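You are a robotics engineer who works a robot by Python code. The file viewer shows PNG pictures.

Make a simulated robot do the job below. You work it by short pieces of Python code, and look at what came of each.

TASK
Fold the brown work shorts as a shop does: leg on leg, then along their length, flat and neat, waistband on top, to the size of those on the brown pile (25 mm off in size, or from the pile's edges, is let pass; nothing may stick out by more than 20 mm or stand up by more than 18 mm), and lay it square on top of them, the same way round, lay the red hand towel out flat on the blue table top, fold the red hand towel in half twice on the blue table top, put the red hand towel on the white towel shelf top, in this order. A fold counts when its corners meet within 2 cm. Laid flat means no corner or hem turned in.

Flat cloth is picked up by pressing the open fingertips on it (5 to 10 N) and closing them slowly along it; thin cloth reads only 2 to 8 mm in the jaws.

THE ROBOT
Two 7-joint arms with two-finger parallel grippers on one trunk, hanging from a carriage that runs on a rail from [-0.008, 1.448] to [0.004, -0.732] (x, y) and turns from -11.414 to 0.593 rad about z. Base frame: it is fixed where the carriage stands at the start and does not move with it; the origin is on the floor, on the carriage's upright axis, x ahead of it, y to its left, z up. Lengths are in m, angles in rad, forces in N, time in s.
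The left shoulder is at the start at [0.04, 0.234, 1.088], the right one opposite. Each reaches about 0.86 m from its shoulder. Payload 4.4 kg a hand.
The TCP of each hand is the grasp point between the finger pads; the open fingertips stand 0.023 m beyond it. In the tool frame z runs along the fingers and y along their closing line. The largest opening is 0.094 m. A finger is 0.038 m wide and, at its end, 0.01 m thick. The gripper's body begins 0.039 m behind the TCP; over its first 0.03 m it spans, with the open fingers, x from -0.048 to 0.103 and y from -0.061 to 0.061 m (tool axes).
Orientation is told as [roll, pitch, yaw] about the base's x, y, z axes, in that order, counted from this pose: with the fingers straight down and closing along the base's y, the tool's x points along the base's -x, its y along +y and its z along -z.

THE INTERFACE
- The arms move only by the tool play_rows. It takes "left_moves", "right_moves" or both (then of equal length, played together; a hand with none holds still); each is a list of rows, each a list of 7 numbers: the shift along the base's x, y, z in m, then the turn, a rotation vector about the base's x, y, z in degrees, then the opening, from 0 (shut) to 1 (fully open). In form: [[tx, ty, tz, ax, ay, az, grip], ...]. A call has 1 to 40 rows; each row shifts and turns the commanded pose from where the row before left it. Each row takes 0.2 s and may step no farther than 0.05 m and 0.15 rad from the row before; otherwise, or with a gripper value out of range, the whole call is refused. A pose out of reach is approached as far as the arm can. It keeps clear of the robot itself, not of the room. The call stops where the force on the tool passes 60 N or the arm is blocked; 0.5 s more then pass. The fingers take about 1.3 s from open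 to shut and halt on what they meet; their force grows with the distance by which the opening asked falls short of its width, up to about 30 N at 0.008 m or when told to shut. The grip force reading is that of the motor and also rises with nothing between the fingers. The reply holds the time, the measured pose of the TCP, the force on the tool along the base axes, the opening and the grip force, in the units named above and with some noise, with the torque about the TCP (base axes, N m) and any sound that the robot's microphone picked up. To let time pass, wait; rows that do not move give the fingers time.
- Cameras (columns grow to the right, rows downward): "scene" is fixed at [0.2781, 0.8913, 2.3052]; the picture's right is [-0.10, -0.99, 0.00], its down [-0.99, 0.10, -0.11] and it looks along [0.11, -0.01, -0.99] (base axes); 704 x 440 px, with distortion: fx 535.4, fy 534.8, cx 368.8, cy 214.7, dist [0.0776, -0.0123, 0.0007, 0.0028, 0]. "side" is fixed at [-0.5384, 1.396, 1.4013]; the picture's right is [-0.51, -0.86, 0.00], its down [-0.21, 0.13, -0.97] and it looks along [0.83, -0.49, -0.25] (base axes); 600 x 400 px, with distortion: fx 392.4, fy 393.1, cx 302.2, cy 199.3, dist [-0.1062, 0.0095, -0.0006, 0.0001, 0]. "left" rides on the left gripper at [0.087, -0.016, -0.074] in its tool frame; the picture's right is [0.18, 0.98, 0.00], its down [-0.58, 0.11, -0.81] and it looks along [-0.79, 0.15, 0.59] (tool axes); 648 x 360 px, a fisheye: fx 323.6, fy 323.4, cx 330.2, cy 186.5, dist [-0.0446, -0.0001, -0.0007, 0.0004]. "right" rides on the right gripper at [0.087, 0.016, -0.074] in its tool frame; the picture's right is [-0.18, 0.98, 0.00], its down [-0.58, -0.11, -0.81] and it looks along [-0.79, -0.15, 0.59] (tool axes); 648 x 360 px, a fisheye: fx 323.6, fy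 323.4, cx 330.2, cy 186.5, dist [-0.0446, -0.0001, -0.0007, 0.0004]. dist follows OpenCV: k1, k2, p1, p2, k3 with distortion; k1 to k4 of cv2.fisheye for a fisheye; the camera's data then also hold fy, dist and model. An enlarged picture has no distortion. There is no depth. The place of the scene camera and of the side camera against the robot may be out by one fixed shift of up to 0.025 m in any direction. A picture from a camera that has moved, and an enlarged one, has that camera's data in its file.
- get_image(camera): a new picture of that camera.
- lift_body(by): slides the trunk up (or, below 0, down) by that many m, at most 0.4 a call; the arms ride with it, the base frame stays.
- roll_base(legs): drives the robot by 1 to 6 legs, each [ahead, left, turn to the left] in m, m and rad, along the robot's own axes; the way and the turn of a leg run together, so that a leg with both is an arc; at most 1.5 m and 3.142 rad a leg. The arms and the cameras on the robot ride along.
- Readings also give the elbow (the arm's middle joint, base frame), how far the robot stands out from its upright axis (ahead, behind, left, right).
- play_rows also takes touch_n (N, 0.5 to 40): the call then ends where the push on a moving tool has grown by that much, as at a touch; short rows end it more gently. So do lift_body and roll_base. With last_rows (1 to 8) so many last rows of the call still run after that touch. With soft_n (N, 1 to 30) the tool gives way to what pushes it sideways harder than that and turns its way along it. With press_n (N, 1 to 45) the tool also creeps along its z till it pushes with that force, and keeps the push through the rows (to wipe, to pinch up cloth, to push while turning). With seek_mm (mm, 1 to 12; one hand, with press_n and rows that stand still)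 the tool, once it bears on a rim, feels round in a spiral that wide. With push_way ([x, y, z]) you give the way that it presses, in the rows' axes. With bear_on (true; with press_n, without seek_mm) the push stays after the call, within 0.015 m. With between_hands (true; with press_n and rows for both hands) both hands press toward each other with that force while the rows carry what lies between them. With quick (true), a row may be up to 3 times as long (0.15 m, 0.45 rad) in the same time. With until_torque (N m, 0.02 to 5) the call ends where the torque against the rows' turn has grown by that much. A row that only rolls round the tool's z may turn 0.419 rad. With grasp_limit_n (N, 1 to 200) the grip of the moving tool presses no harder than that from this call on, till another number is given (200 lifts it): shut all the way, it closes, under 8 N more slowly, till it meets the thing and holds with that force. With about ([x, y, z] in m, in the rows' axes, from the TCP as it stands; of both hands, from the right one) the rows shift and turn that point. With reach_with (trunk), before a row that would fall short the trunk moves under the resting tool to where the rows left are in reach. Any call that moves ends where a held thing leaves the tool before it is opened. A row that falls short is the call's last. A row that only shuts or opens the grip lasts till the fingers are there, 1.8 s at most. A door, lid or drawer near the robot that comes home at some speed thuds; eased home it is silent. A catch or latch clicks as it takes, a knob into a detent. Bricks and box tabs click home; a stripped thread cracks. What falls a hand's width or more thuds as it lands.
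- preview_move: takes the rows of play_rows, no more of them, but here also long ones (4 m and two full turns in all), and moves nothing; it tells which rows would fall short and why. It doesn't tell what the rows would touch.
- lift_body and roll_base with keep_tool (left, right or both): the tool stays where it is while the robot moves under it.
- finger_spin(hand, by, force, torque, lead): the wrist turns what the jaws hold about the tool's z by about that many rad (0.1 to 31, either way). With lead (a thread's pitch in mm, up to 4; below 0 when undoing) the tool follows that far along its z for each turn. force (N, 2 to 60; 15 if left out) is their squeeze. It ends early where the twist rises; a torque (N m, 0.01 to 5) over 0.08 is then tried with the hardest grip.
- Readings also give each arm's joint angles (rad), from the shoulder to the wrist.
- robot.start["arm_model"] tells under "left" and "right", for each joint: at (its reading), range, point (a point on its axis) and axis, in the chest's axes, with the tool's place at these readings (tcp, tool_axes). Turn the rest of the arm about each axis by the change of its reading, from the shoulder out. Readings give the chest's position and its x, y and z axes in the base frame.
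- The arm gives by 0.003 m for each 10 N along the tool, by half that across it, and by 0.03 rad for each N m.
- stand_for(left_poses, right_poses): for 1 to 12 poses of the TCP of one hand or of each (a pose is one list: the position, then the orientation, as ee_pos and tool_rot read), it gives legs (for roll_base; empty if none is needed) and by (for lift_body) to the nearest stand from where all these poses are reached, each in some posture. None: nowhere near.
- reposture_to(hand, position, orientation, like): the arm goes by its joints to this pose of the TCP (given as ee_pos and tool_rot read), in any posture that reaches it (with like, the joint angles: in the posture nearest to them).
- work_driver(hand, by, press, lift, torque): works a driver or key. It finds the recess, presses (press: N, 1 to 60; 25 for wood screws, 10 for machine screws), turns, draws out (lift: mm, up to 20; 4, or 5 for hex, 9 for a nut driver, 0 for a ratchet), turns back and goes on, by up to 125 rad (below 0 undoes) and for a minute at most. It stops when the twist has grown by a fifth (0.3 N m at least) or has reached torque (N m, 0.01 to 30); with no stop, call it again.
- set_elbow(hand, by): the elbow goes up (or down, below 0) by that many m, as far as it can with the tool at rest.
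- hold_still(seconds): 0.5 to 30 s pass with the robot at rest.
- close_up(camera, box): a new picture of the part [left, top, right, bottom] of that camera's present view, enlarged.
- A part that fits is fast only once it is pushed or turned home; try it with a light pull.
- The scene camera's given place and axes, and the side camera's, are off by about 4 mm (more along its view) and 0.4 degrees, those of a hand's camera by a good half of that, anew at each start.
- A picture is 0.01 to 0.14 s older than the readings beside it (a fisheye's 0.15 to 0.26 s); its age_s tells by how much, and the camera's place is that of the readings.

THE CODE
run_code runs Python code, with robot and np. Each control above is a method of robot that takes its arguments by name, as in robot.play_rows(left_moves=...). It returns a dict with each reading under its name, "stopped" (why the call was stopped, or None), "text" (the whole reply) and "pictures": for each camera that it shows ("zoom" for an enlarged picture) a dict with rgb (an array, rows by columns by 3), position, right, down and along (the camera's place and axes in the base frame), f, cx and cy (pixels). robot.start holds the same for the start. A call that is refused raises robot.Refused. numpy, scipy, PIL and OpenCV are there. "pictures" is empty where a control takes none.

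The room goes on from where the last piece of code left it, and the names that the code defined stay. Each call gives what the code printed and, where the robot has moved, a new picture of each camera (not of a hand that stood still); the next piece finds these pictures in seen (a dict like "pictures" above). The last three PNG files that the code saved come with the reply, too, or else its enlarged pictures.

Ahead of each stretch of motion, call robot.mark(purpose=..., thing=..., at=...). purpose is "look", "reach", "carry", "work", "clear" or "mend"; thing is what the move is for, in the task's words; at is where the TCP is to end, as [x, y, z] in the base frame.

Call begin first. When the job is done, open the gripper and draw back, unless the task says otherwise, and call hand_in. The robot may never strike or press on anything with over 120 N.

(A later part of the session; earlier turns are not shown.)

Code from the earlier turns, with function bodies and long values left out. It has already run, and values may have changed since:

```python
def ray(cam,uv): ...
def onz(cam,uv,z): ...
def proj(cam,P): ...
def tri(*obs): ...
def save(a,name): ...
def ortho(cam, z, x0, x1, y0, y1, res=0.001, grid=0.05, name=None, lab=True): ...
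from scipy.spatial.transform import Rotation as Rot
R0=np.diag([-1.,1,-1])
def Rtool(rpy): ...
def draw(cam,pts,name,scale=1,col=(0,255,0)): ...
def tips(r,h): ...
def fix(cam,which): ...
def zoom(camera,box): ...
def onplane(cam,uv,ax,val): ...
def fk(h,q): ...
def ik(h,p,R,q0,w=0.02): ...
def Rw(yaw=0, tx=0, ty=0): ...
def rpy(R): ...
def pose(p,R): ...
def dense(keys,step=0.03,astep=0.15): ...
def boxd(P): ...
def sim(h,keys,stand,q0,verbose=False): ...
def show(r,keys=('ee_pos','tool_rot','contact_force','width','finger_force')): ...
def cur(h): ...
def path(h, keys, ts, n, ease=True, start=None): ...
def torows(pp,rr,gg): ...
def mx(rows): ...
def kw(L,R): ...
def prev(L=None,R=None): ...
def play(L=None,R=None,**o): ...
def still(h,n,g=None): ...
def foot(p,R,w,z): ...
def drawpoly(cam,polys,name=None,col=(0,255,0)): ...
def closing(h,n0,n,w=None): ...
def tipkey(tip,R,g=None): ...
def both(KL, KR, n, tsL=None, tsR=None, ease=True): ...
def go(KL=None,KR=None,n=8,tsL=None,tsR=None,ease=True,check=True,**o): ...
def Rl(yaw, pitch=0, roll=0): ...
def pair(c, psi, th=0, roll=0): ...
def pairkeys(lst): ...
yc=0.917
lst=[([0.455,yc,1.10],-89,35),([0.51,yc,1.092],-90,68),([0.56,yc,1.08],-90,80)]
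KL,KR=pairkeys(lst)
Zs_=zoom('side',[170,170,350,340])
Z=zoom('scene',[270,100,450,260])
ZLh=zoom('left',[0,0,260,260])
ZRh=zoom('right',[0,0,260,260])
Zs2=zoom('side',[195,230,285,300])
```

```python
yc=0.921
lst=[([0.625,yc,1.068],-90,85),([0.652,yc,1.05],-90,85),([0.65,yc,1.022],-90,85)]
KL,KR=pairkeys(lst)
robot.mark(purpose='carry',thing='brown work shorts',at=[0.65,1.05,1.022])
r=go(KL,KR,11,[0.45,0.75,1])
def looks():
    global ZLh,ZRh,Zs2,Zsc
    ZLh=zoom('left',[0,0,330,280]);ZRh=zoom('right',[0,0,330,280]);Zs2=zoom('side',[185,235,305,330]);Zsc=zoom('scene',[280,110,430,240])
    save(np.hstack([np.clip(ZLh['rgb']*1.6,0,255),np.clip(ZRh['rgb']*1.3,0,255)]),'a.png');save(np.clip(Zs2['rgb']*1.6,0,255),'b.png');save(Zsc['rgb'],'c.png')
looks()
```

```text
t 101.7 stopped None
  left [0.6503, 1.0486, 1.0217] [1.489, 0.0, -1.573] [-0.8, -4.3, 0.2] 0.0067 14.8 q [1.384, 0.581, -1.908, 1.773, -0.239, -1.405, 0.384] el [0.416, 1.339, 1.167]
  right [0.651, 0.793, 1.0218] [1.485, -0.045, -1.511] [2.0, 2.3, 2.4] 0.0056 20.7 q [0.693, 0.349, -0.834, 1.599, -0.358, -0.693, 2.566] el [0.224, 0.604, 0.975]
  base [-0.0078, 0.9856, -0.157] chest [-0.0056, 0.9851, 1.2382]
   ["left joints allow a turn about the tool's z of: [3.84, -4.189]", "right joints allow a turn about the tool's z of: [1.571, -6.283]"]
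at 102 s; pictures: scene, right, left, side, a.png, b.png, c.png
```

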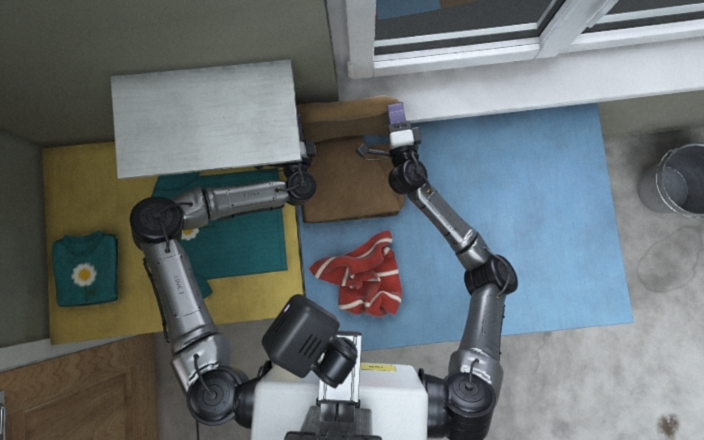

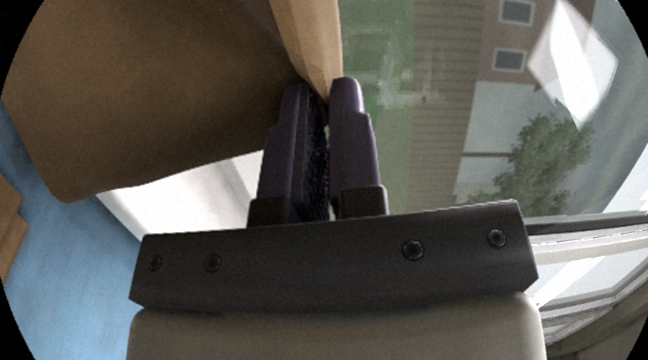

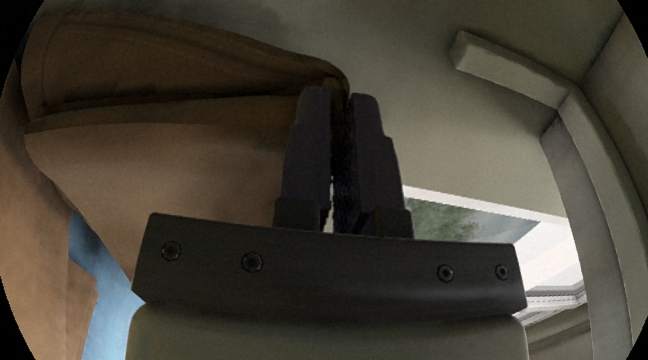

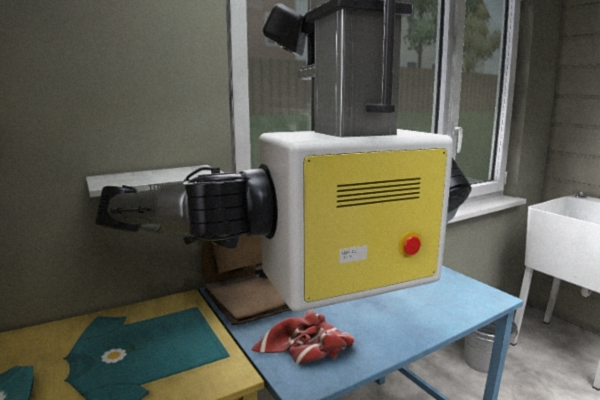

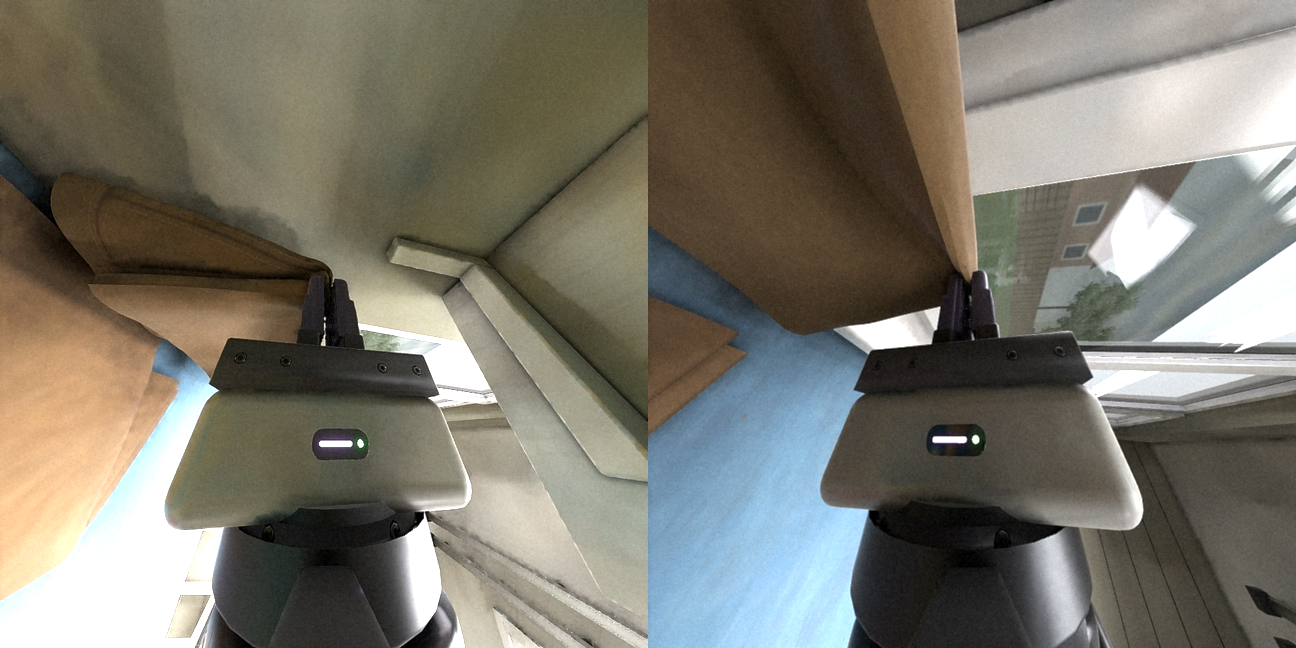

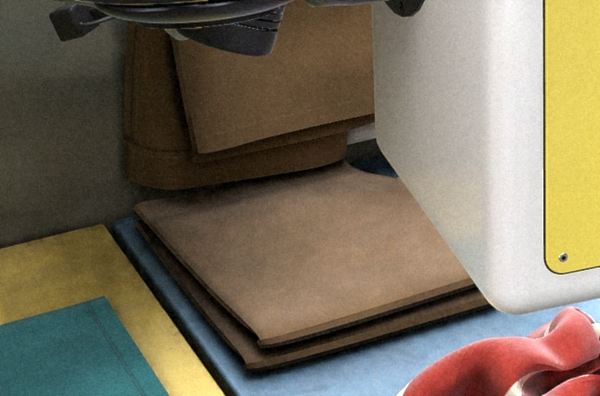

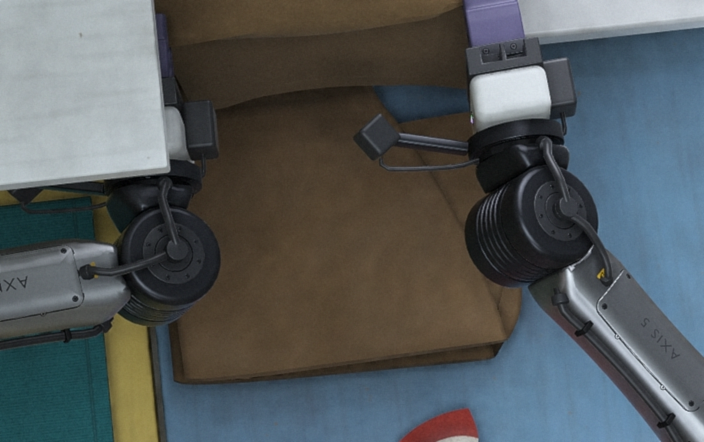

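```python
print('waist side end',onz(Zs2,(345,160),0.783),onz(Zs2,(345,160),0.79),'mid',onz(Zs2,(240,182),0.783),onz(Zs2,(180,189),0.783))
print('corner',tri((ZLh,(62,175)),(Zs2,(130,183))),'hem in',tri((ZLh,(89,287)),(Zs2,(197,154))))
lst=[([0.635,yc,1.008],-90,85),([0.612,yc,0.985],-90,84)]
KL,KR=pairkeys(lst)
robot.mark(purpose='carry',thing='brown work shorts',at=[0.612,1.05,0.985])
r=go(KL,KR,6,[0.45,1],ease=False)
looks()
```

```text
waist side end [0.6877 0.8802 0.783 ] [0.6739 0.8861 0.79  ] mid [0.6935 0.9782 0.783 ] [0.7071 1.0282 0.783 ]
corner (array([0.7363, 1.0643, 0.7852]), [0.0007, 0.0007]) hem in (array([0.6553, 1.0255, 0.8381]), [0.0025, 0.0025])
t 103.4 stopped None
  left [0.6117, 1.0496, 0.9853] [1.464, -0.002, -1.574] [0.5, -9.1, 0.3] 0.0065 14.5 q [1.307, 0.588, -1.927, 1.841, -0.293, -1.485, 0.403] el [0.409, 1.343, 1.142]
  right [0.6113, 0.793, 0.9861] [1.468, -0.045, -1.517] [2.0, 2.6, 1.2] 0.0056 21.4 q [0.574, 0.382, -0.824, 1.693, -0.436, -0.71, 2.597] el [0.188, 0.598, 0.951]
  base [-0.0078, 0.9856, -0.157] chest [-0.0056, 0.9852, 1.2384]
   ["left joints allow a turn about the tool's z of: [3.84, -4.189]", "right joints allow a turn about the tool's z of: [1.571, -6.283]"]
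at 103 s; pictures: scene, right, left, side, a.png, b.png, c.png
```

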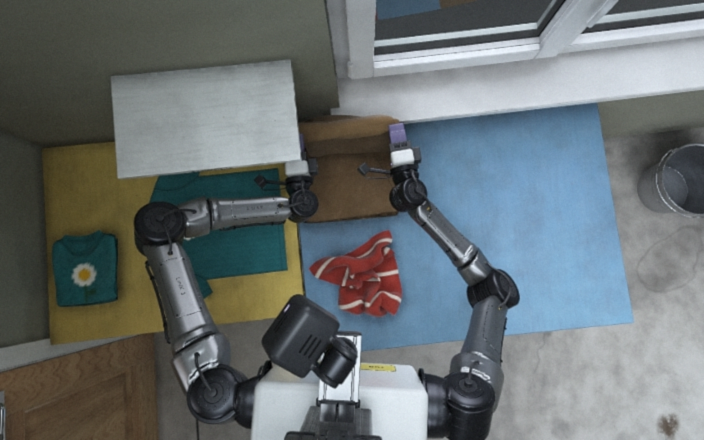

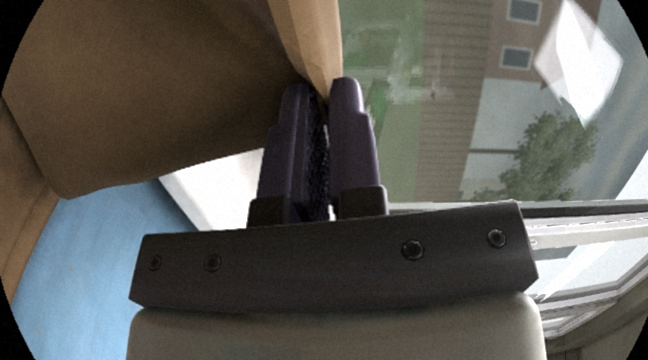

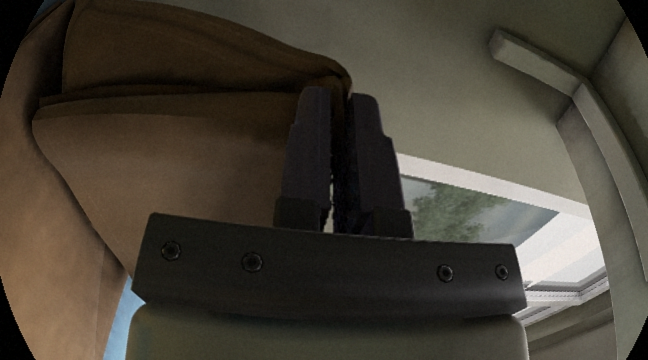

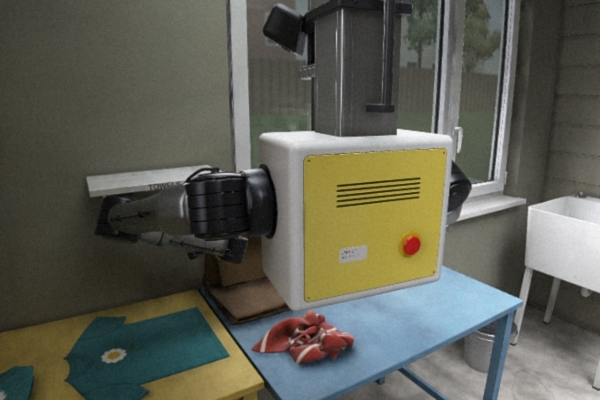

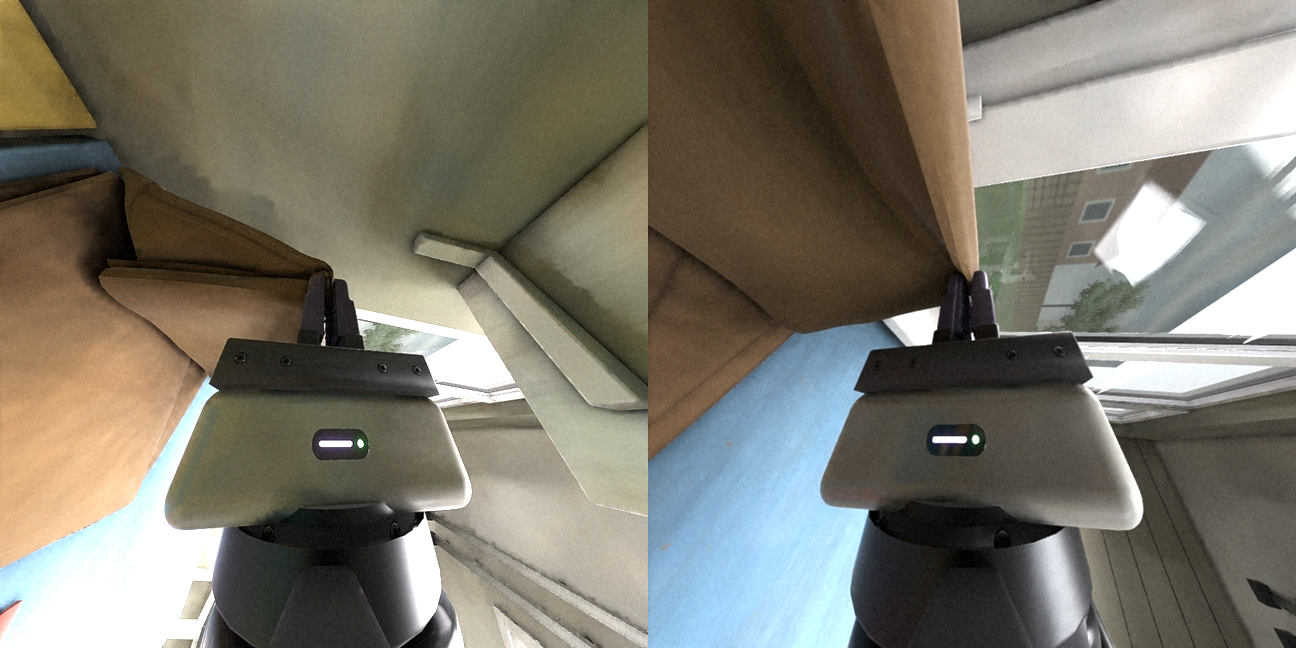

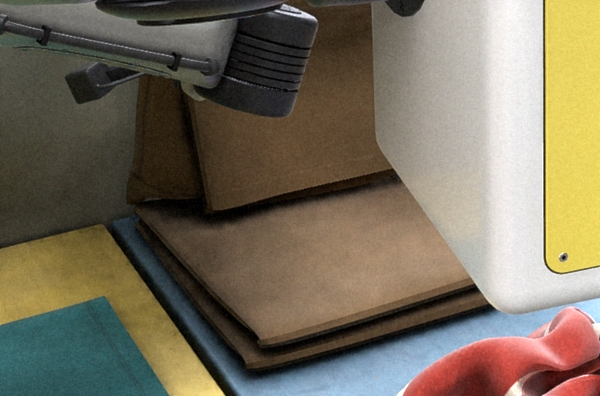

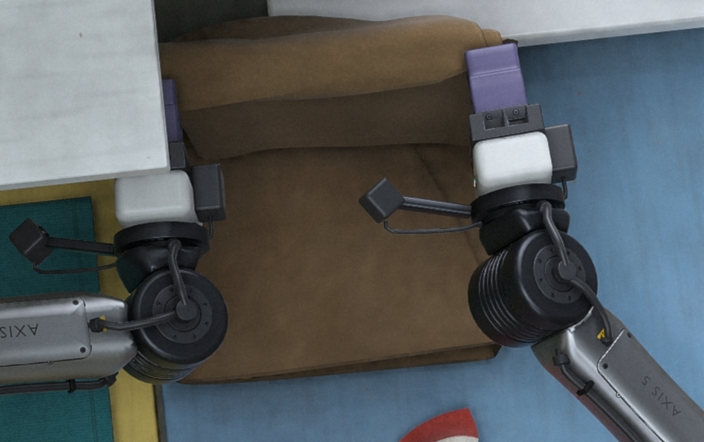

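```python
Za_=zoom('left',[20,0,200,140]);save(np.clip(Za_['rgb']*2.2,0,255),'a.png')
Zb_=zoom('side',[200,252,270,300]);save(np.clip(Zb_['rgb']*2.2,0,255),'b.png')
Zc_=zoom('scene',[290,95,410,165]);save(np.clip(Zc_['rgb']*1.4,0,255),'c.png')
print('corner',tri((ZLh,(122,168)),(Zs2,(128,203))),'hem in',tri((ZLh,(99,277)),(Zs2,(212,212))))
```

```text
corner (array([0.7202, 1.0715, 0.7748]), [0.0006, 0.0006]) hem in (array([0.6234, 1.0261, 0.7986]), [0.0019, 0.0019])
at 104 s; pictures: a.png, b.png, c.png
```

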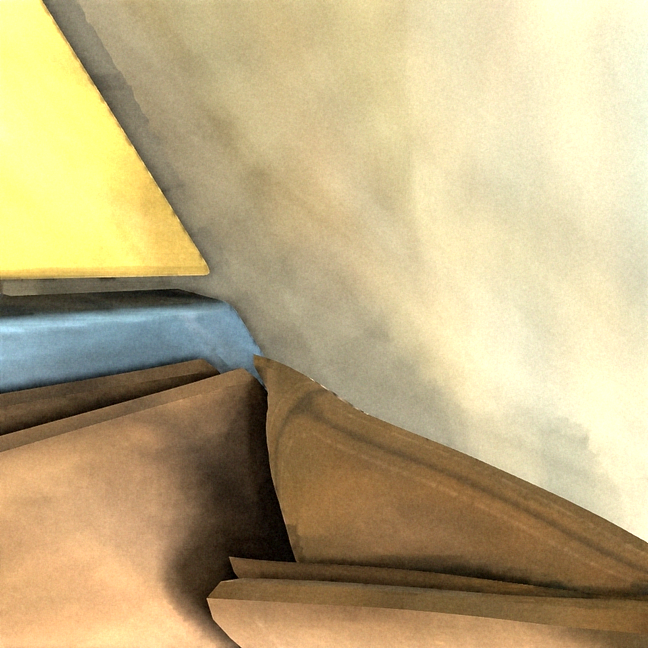

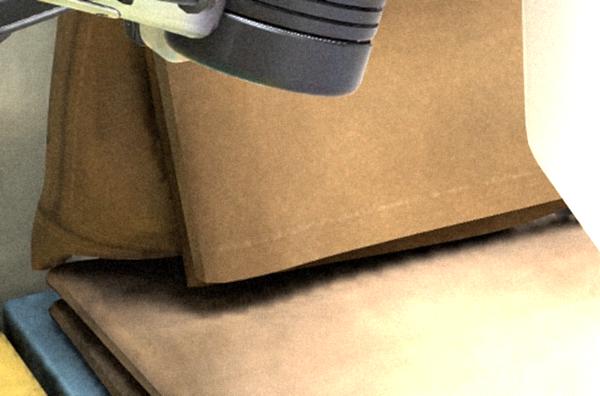

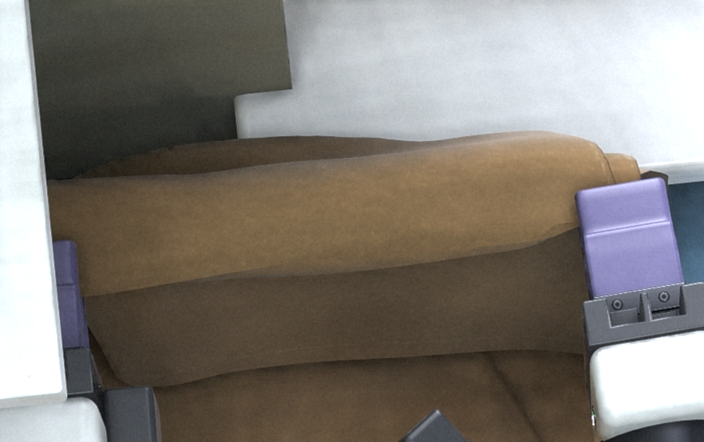

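```python
HALF=0.1275
lst=[([0.565,yc,0.970],-90,65),([0.515,yc,0.950],-90,48),([0.475,yc,0.918],-90,45)]
KL,KR=pairkeys(lst)
robot.mark(purpose='carry',thing='brown work shorts',at=[0.475,1.05,0.918])
r=go(KL,KR,13,[0.36,0.7,1])
def looks():
    global ZLh,ZRh,Zs2,Zsc
    ZLh=zoom('left',[100,0,380,180]);ZRh=zoom('right',[100,0,380,180]);Zs2=zoom('side',[185,235,305,330]);Zsc=zoom('scene',[280,110,430,240])
    save(np.hstack([np.clip(ZLh['rgb']*1.6,0,255),np.clip(ZRh['rgb']*1.3,0,255)]),'a.png');save(np.clip(Zs2['rgb']*1.6,0,255),'b.png');save(np.clip(Zsc['rgb']*1.3,0,255),'c.png')
looks()
```

```text
t 107.6 stopped None
  left [0.4758, 1.049, 0.918] [0.787, 0.007, -1.566] [0.8, -5.7, -0.4] 0.0063 13.6 q [1.243, 0.632, -1.869, 2.147, 0.302, -1.546, 0.318] el [0.397, 1.358, 1.127]
  right [0.4765, 0.7927, 0.9176] [0.789, 0.0, -1.494] [1.8, 3.0, 1.4] 0.0052 20.8 q [0.536, 0.562, -0.935, 2.046, 0.208, -1.311, 2.416] el [0.152, 0.542, 0.964]
  base [-0.0078, 0.9856, -0.157] chest [-0.0053, 0.9853, 1.2382]
   ["left joints allow a turn about the tool's z of: [3.84, -4.363]", "right joints allow a turn about the tool's z of: [1.571, -6.283]"]
at 108 s; pictures: scene, right, left, side, a.png, b.png, c.png
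```

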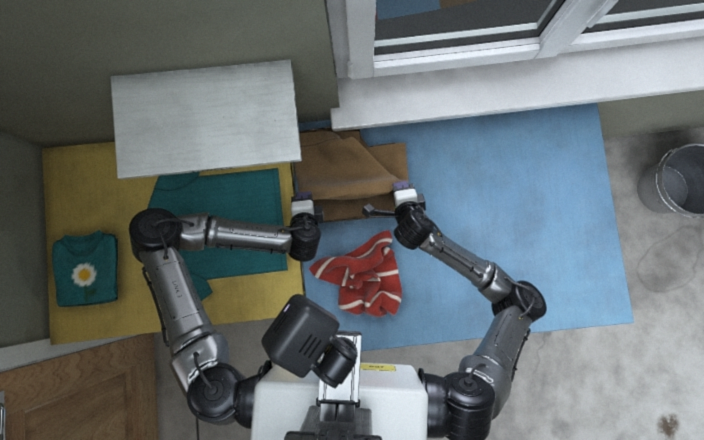

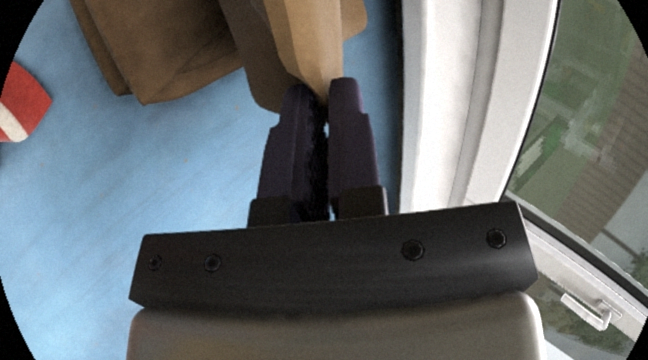

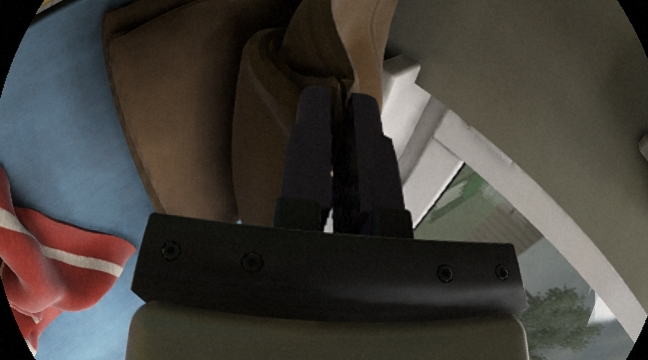

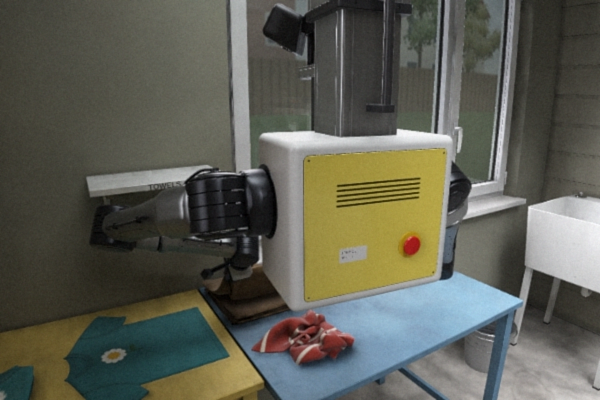

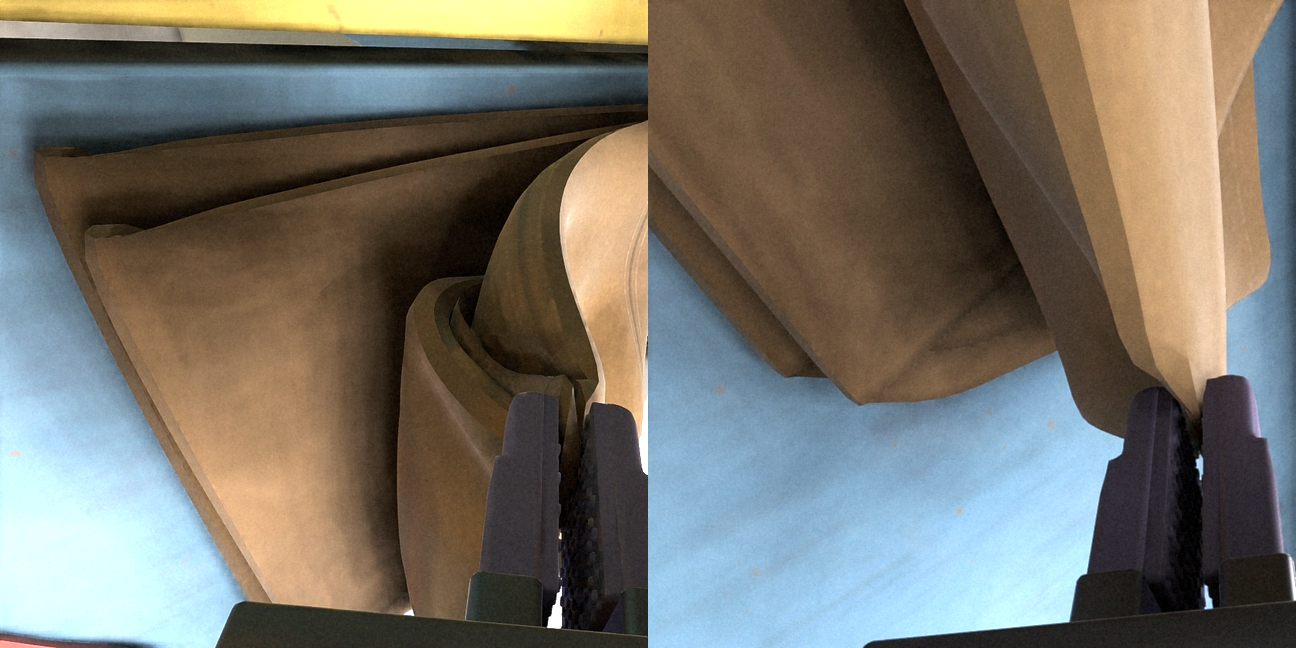

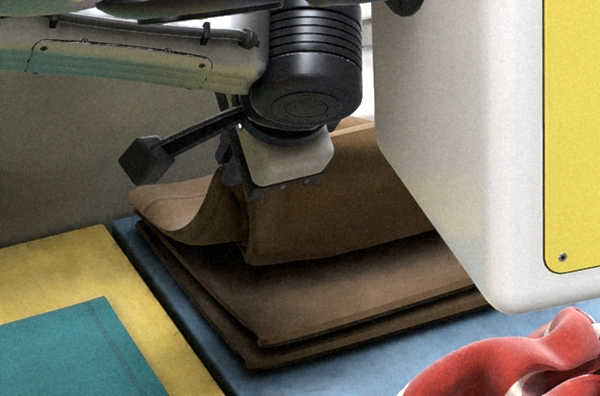

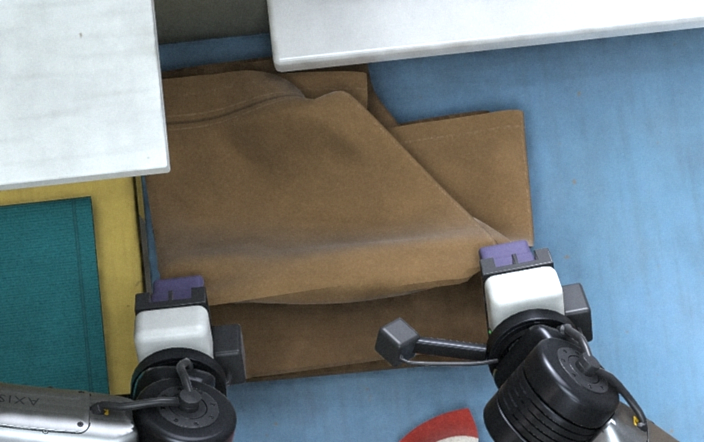

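```python
Zc_=zoom('scene',[295,115,385,170]);save(np.clip(Zc_['rgb']*1.5,0,255),'c.png')
Za_=zoom('left',[300,0,460,110]);save(np.clip(Za_['rgb']*1.5,0,255),'a.png')
Zb_=zoom('right',[270,0,430,80]);save(np.clip(Zb_['rgb']*1.3,0,255),'b.png')
```

```text
at 108 s; pictures: c.png, a.png, b.png
```

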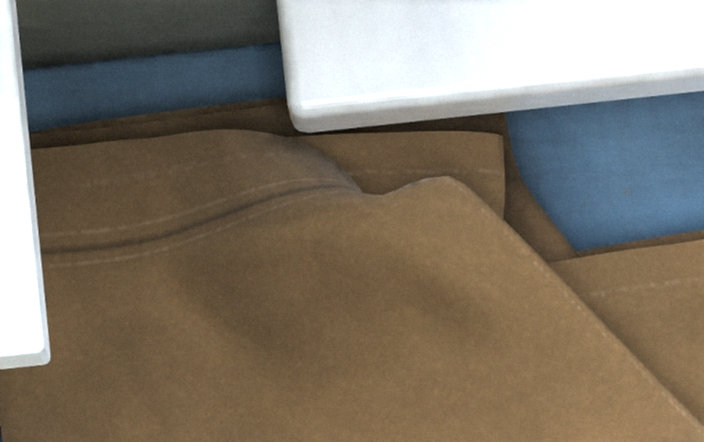

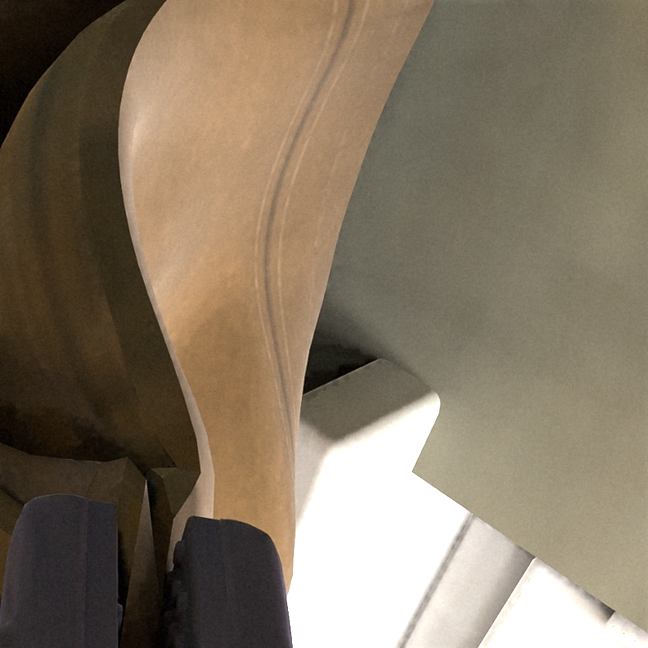

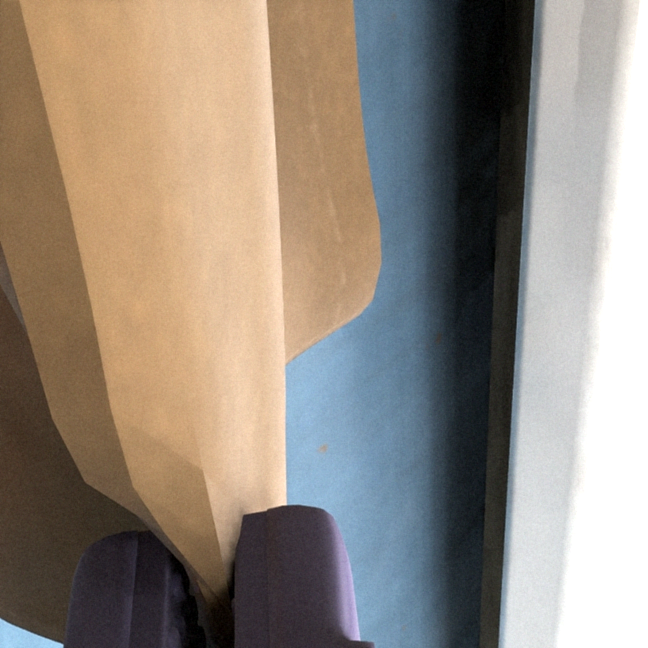

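```python
print('hump',tri((Zc_,(450,180)),(Zs2,(358,118))))
print('lower waist corner',onz(Zc_,(503,135),0.785),'waist edge',onz(Zc_,(40,145),0.785),onz(Zc_,(230,130),0.80))
print('waist straight corner',onz(Zs2,(129,192),0.785))
print('hem outer',onz(Zsc,(523,111),0.78),onz(Zsc,(534,245),0.785))
Zb_=zoom('side',[205,255,275,300]);save(np.clip(Zb_['rgb']*1.8,0,255),'b.png')
```

```text
hump (array([0.6453, 0.8959, 0.8446]), [0.0104, 0.0104])
lower waist corner [0.6807 0.884  0.785 ] waist edge [0.6949 1.056  0.785 ] [0.6891 0.9842 0.8   ]
waist straight corner [0.72   1.0694 0.785 ]
hem outer [0.6347 0.7538 0.78  ] [0.517 0.758 0.785]
at 108 s; pictures: b.png
```

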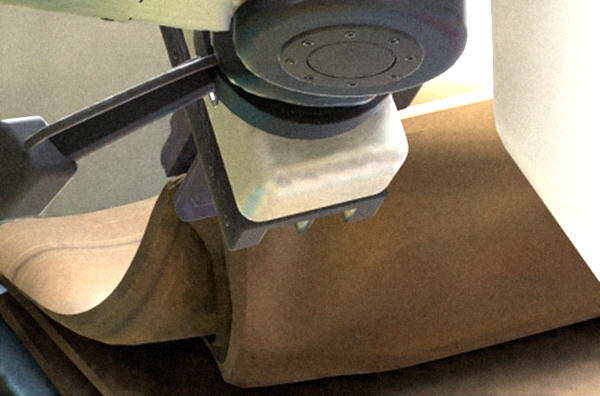

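```python
lst=[([0.445,yc,0.872],-90,46),([0.432,yc,0.838],-90,48),([0.432,yc,0.823],-90,48)]
KL,KR=pairkeys(lst)
robot.mark(purpose='carry',thing='brown work shorts',at=[0.432,1.049,0.823])
r=go(KL,KR,10,[0.45,0.8,1])
looks()
ortho(Zsc,0.80,0.38,0.76,0.7,1.12,res=0.0006,name='c.png')
```

```text
t 110.0 stopped None
  left [0.4325, 1.0487, 0.8247] [0.843, -0.005, -1.572] [-0.7, -5.6, 6.0] 0.0067 15.0 q [1.056, 0.569, -1.991, 2.044, 0.023, -1.543, 0.457] el [0.377, 1.342, 1.064]
  right [0.4319, 0.7934, 0.8248] [0.833, -0.002, -1.501] [1.9, 2.0, 4.7] 0.0052 20.4 q [0.332, 0.585, -0.986, 1.976, -0.051, -1.094, 2.517] el [0.09, 0.545, 0.935]
  base [-0.0078, 0.9856, -0.157] chest [-0.0051, 0.9851, 1.2381]
   ["left joints allow a turn about the tool's z of: [4.014, -4.189]", "right joints allow a turn about the tool's z of: [1.571, -6.283]"]
at 110 s; pictures: scene, right, left, side, a.png, b.png, c.png
```

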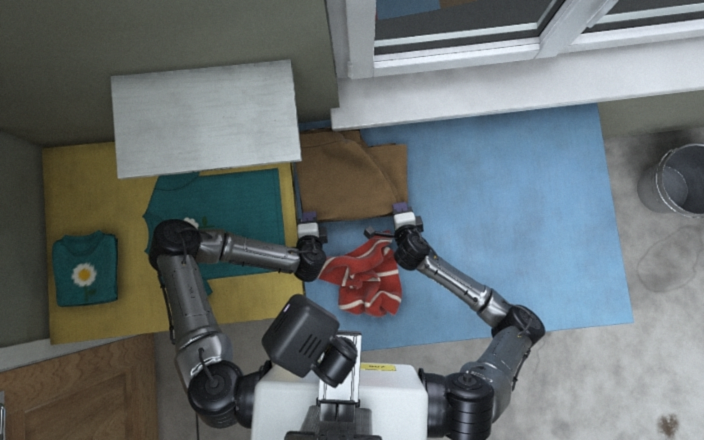

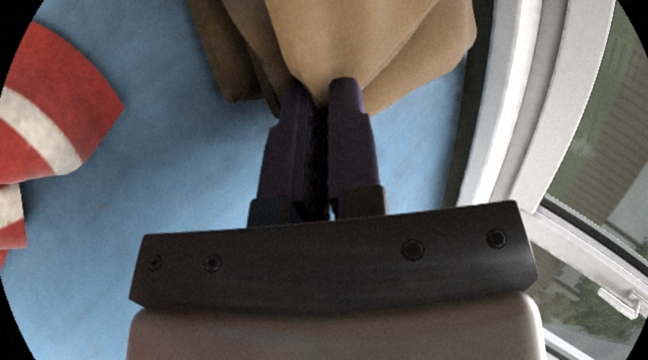

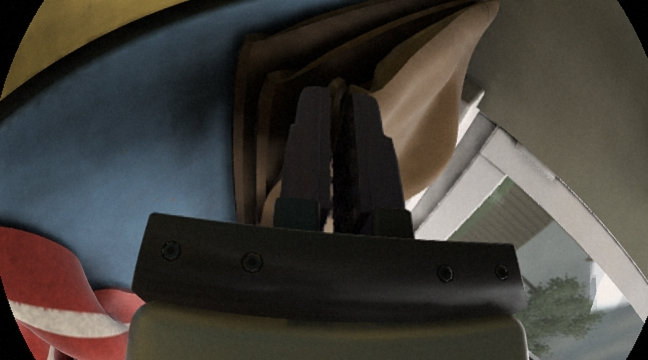

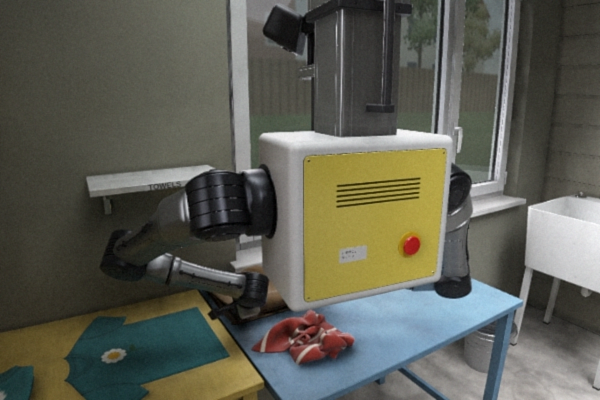

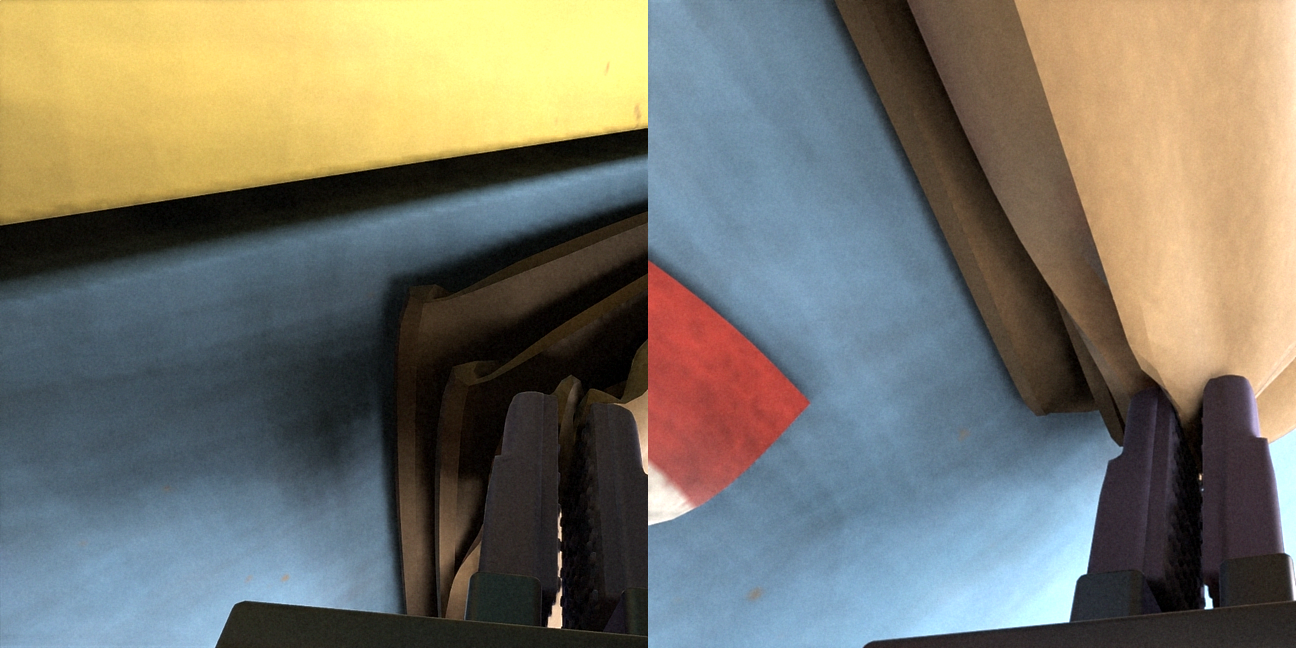

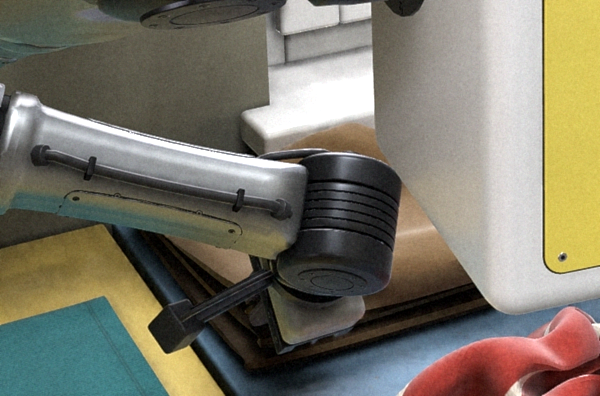

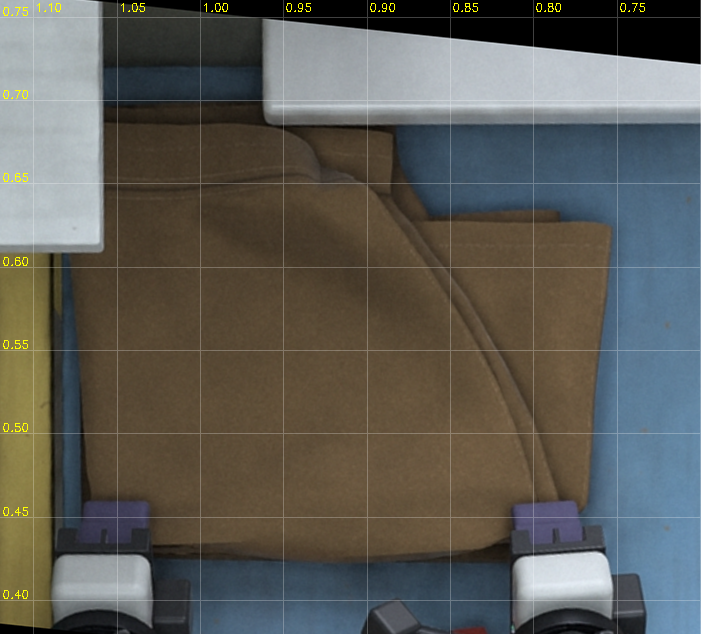

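```python
KL,KR=pairkeys([([0.441,yc,0.8275],-90,48)])
r=go(KL,KR,3)
robot.mark(purpose='clear',thing='brown work shorts',at=[0.40,1.049,0.87])
lst=[([0.438,yc,0.833],-90,48),([0.425,yc,0.836],-90,47),([0.398,yc,0.84],-90,42),([0.395,yc,0.875],-90,25)]
KL,KR=pairkeys(lst);gs=[0.016,0.024,0.026,0.03]
KL=[k+(g,) for k,g in zip(KL,gs)];KR=[k+(g,) for k,g in zip(KR,gs)]
r=go(KL,KR,12,[0.25,0.45,0.72,1])
looks()
ortho(Zsc,0.80,0.38,0.76,0.7,1.12,res=0.0006,name='c.png')
```

```text
t 111.0 stopped None
  left [0.4391, 1.0484, 0.8269] [0.836, -0.002, -1.572] [-4.1, -4.3, 4.4] 0.0063 13.3 q [1.068, 0.571, -1.981, 2.033, 0.044, -1.527, 0.443] el [0.379, 1.342, 1.068]
  right [0.4401, 0.7938, 0.8263] [0.834, -0.007, -1.496] [0.0, 1.7, 2.8] 0.0052 19.9 q [0.36, 0.581, -0.998, 1.957, -0.037, -1.091, 2.513] el [0.098, 0.546, 0.937]
  base [-0.0078, 0.9856, -0.157] chest [-0.0057, 0.9852, 1.238]
   ["left joints allow a turn about the tool's z of: [4.014, -4.189]", "right joints allow a turn about the tool's z of: [1.571, -6.283]"]
t 114.4 stopped None
  left [0.3963, 1.0498, 0.8733] [0.431, 0.007, -1.571] [-1.4, -2.3, 1.6] 0.0302 0.1 q [1.147, 0.635, -1.838, 2.206, 0.564, -1.513, 0.311] el [0.386, 1.361, 1.0991]
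  right [0.3952, 0.7916, 0.8739] [0.435, 0.021, -1.506] [1.7, -0.8, 1.0] 0.0301 0.1 q [0.473, 0.606, -0.958, 2.129, 0.433, -1.539, 2.442] el [0.129, 0.532, 0.959]
  base [-0.0078, 0.9856, -0.157] chest [-0.0056, 0.9853, 1.2374]
   ["left joints allow a turn about the tool's z of: [3.84, -4.189]", "right joints allow a turn about the tool's z of: [1.571, -6.283]"]
at 114 s; pictures: scene, right, left, side, a.png, b.png, c.png
```

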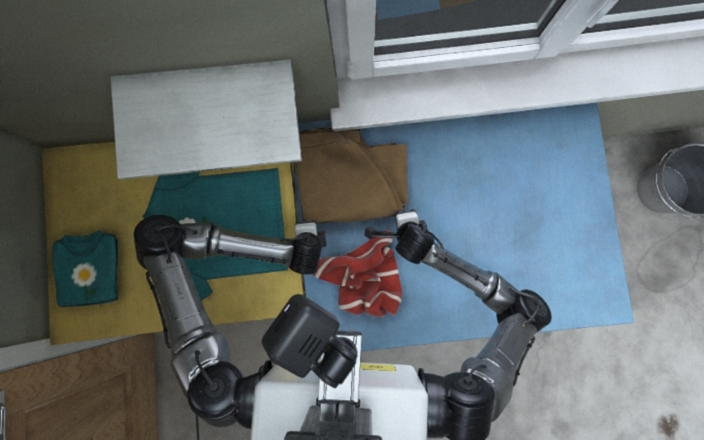

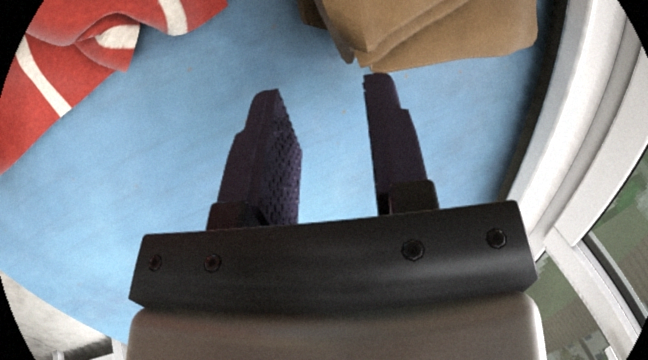

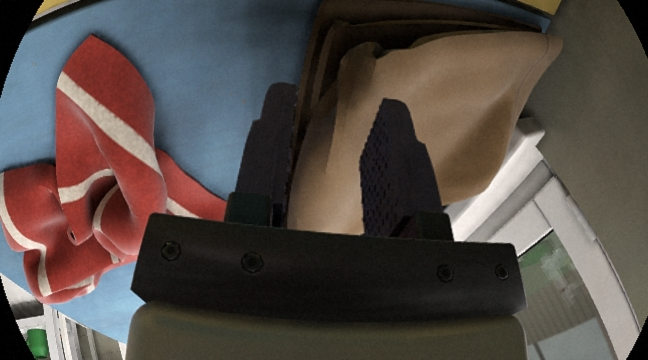

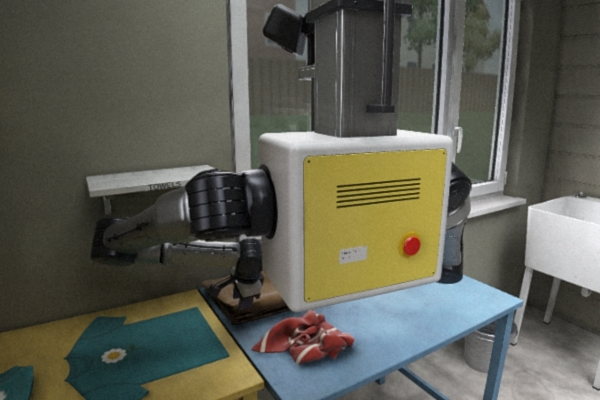

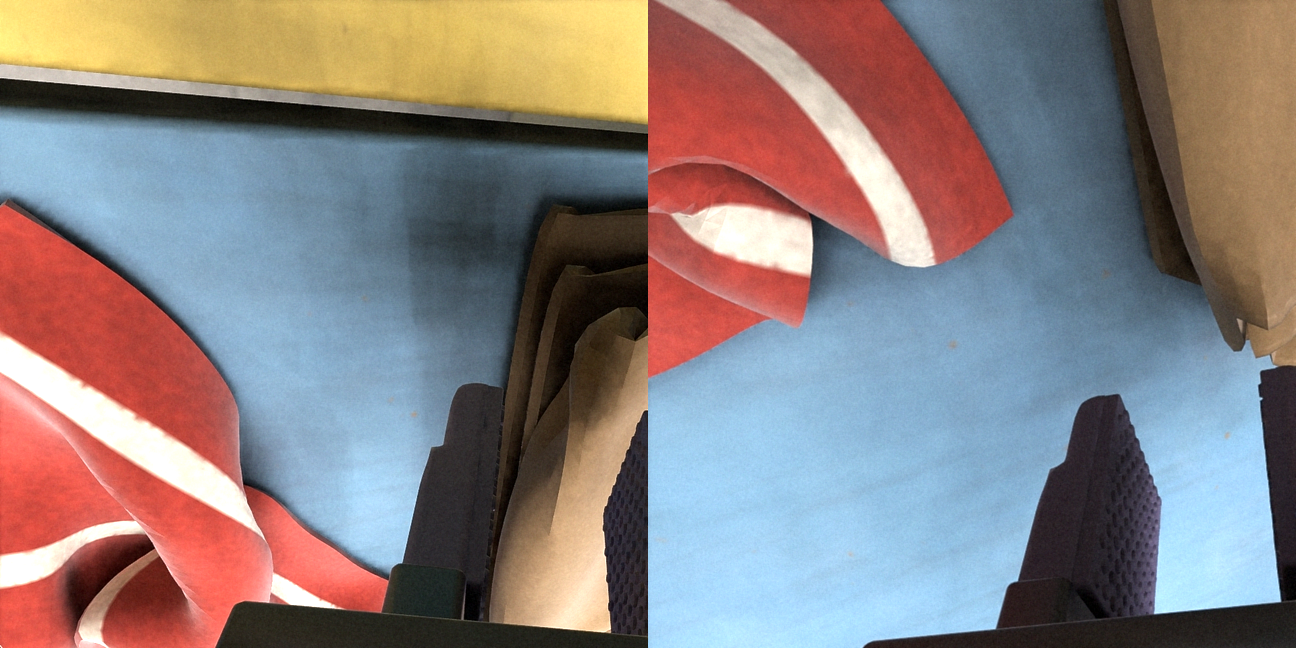

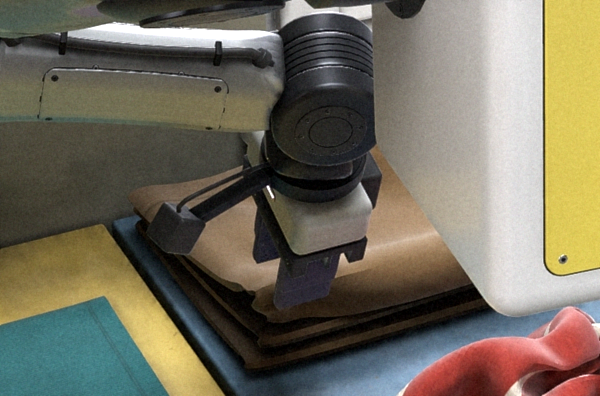

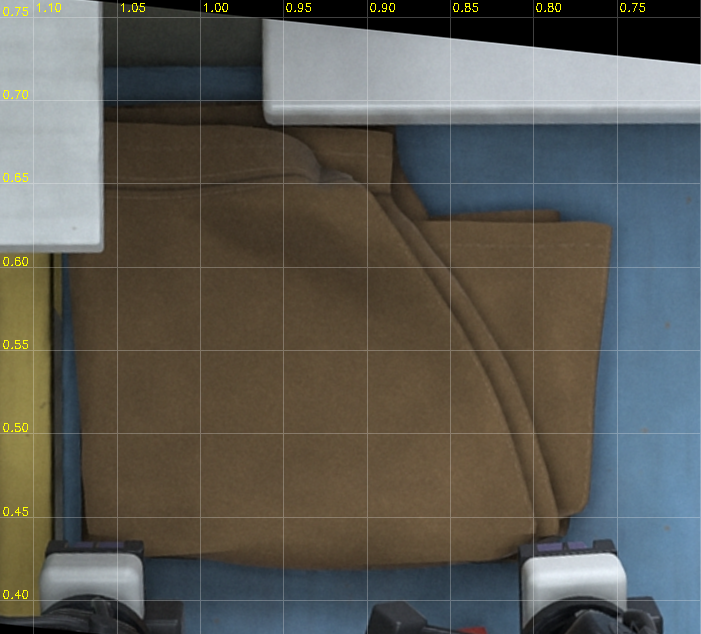

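```python
def Rsp(yaw,tilt): return Rot.from_euler('z',yaw,degrees=True).as_matrix()@Rot.from_euler('x',tilt,degrees=True).as_matrix()@R0
def lowtip(p,R,w): # TCP for the lower (tool -y) finger's inner tip edge at p
    return np.array(p)-R@[0,-w/2,0.023]
Rs=Rsp(-20,52);w=0.06
pS=lowtip([0.592,0.795,0.825],Rs,w);print(pS)
robot.mark(purpose='mend',thing='brown work shorts',at=[float(v) for v in pS])
r=go([([0.42,1.03,0.895],Rw(-50,0,-10),0.06),([0.445,1.005,0.885],Rw(0),0.085)],[([0.48,0.77,0.885],Rsp(-50,25),0.05),(pS,Rs,w)],14,[0.5,1])
ZRh=zoom('right',[180,0,480,200]);save(np.clip(ZRh['rgb']*1.2,0,255),'a.png')
ZLh=zoom('left',[60,0,560,300]);save(np.clip(ZLh['rgb']*1.3,0,255),'b.png')
Zs2=zoom('side',[185,235,305,330]);save(np.clip(Zs2['rgb']*1.6,0,255),'c.png')
```

```text
[0.5921 0.7953 0.8628]
t 118.8 stopped None
  left [0.4452, 1.0053, 0.8846] [0.004, 0.0, 0.003] [0.1, 1.5, 0.8] 0.0853 0.0 q [0.963, 0.52, -1.361, 1.868, 1.038, -1.616, 1.44] el [0.375, 1.324, 1.049]
  right [0.5924, 0.7958, 0.8625] [0.904, 0.004, -0.349] [0.7, -4.0, 2.2] 0.0605 0.0 q [0.771, 0.398, -0.862, 1.159, 1.58, -1.012, 0.449] el [0.237, 0.585, 0.998]
  base [-0.0078, 0.9856, -0.157] chest [-0.0055, 0.9852, 1.2378]
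   ["left joints allow a turn about the tool's z of: [4.538, -1.92]", "right joints allow a turn about the tool's z of: [2.443, -3.316]"]
at 119 s; pictures: scene, right, left, side, a.png, b.png, c.png
```

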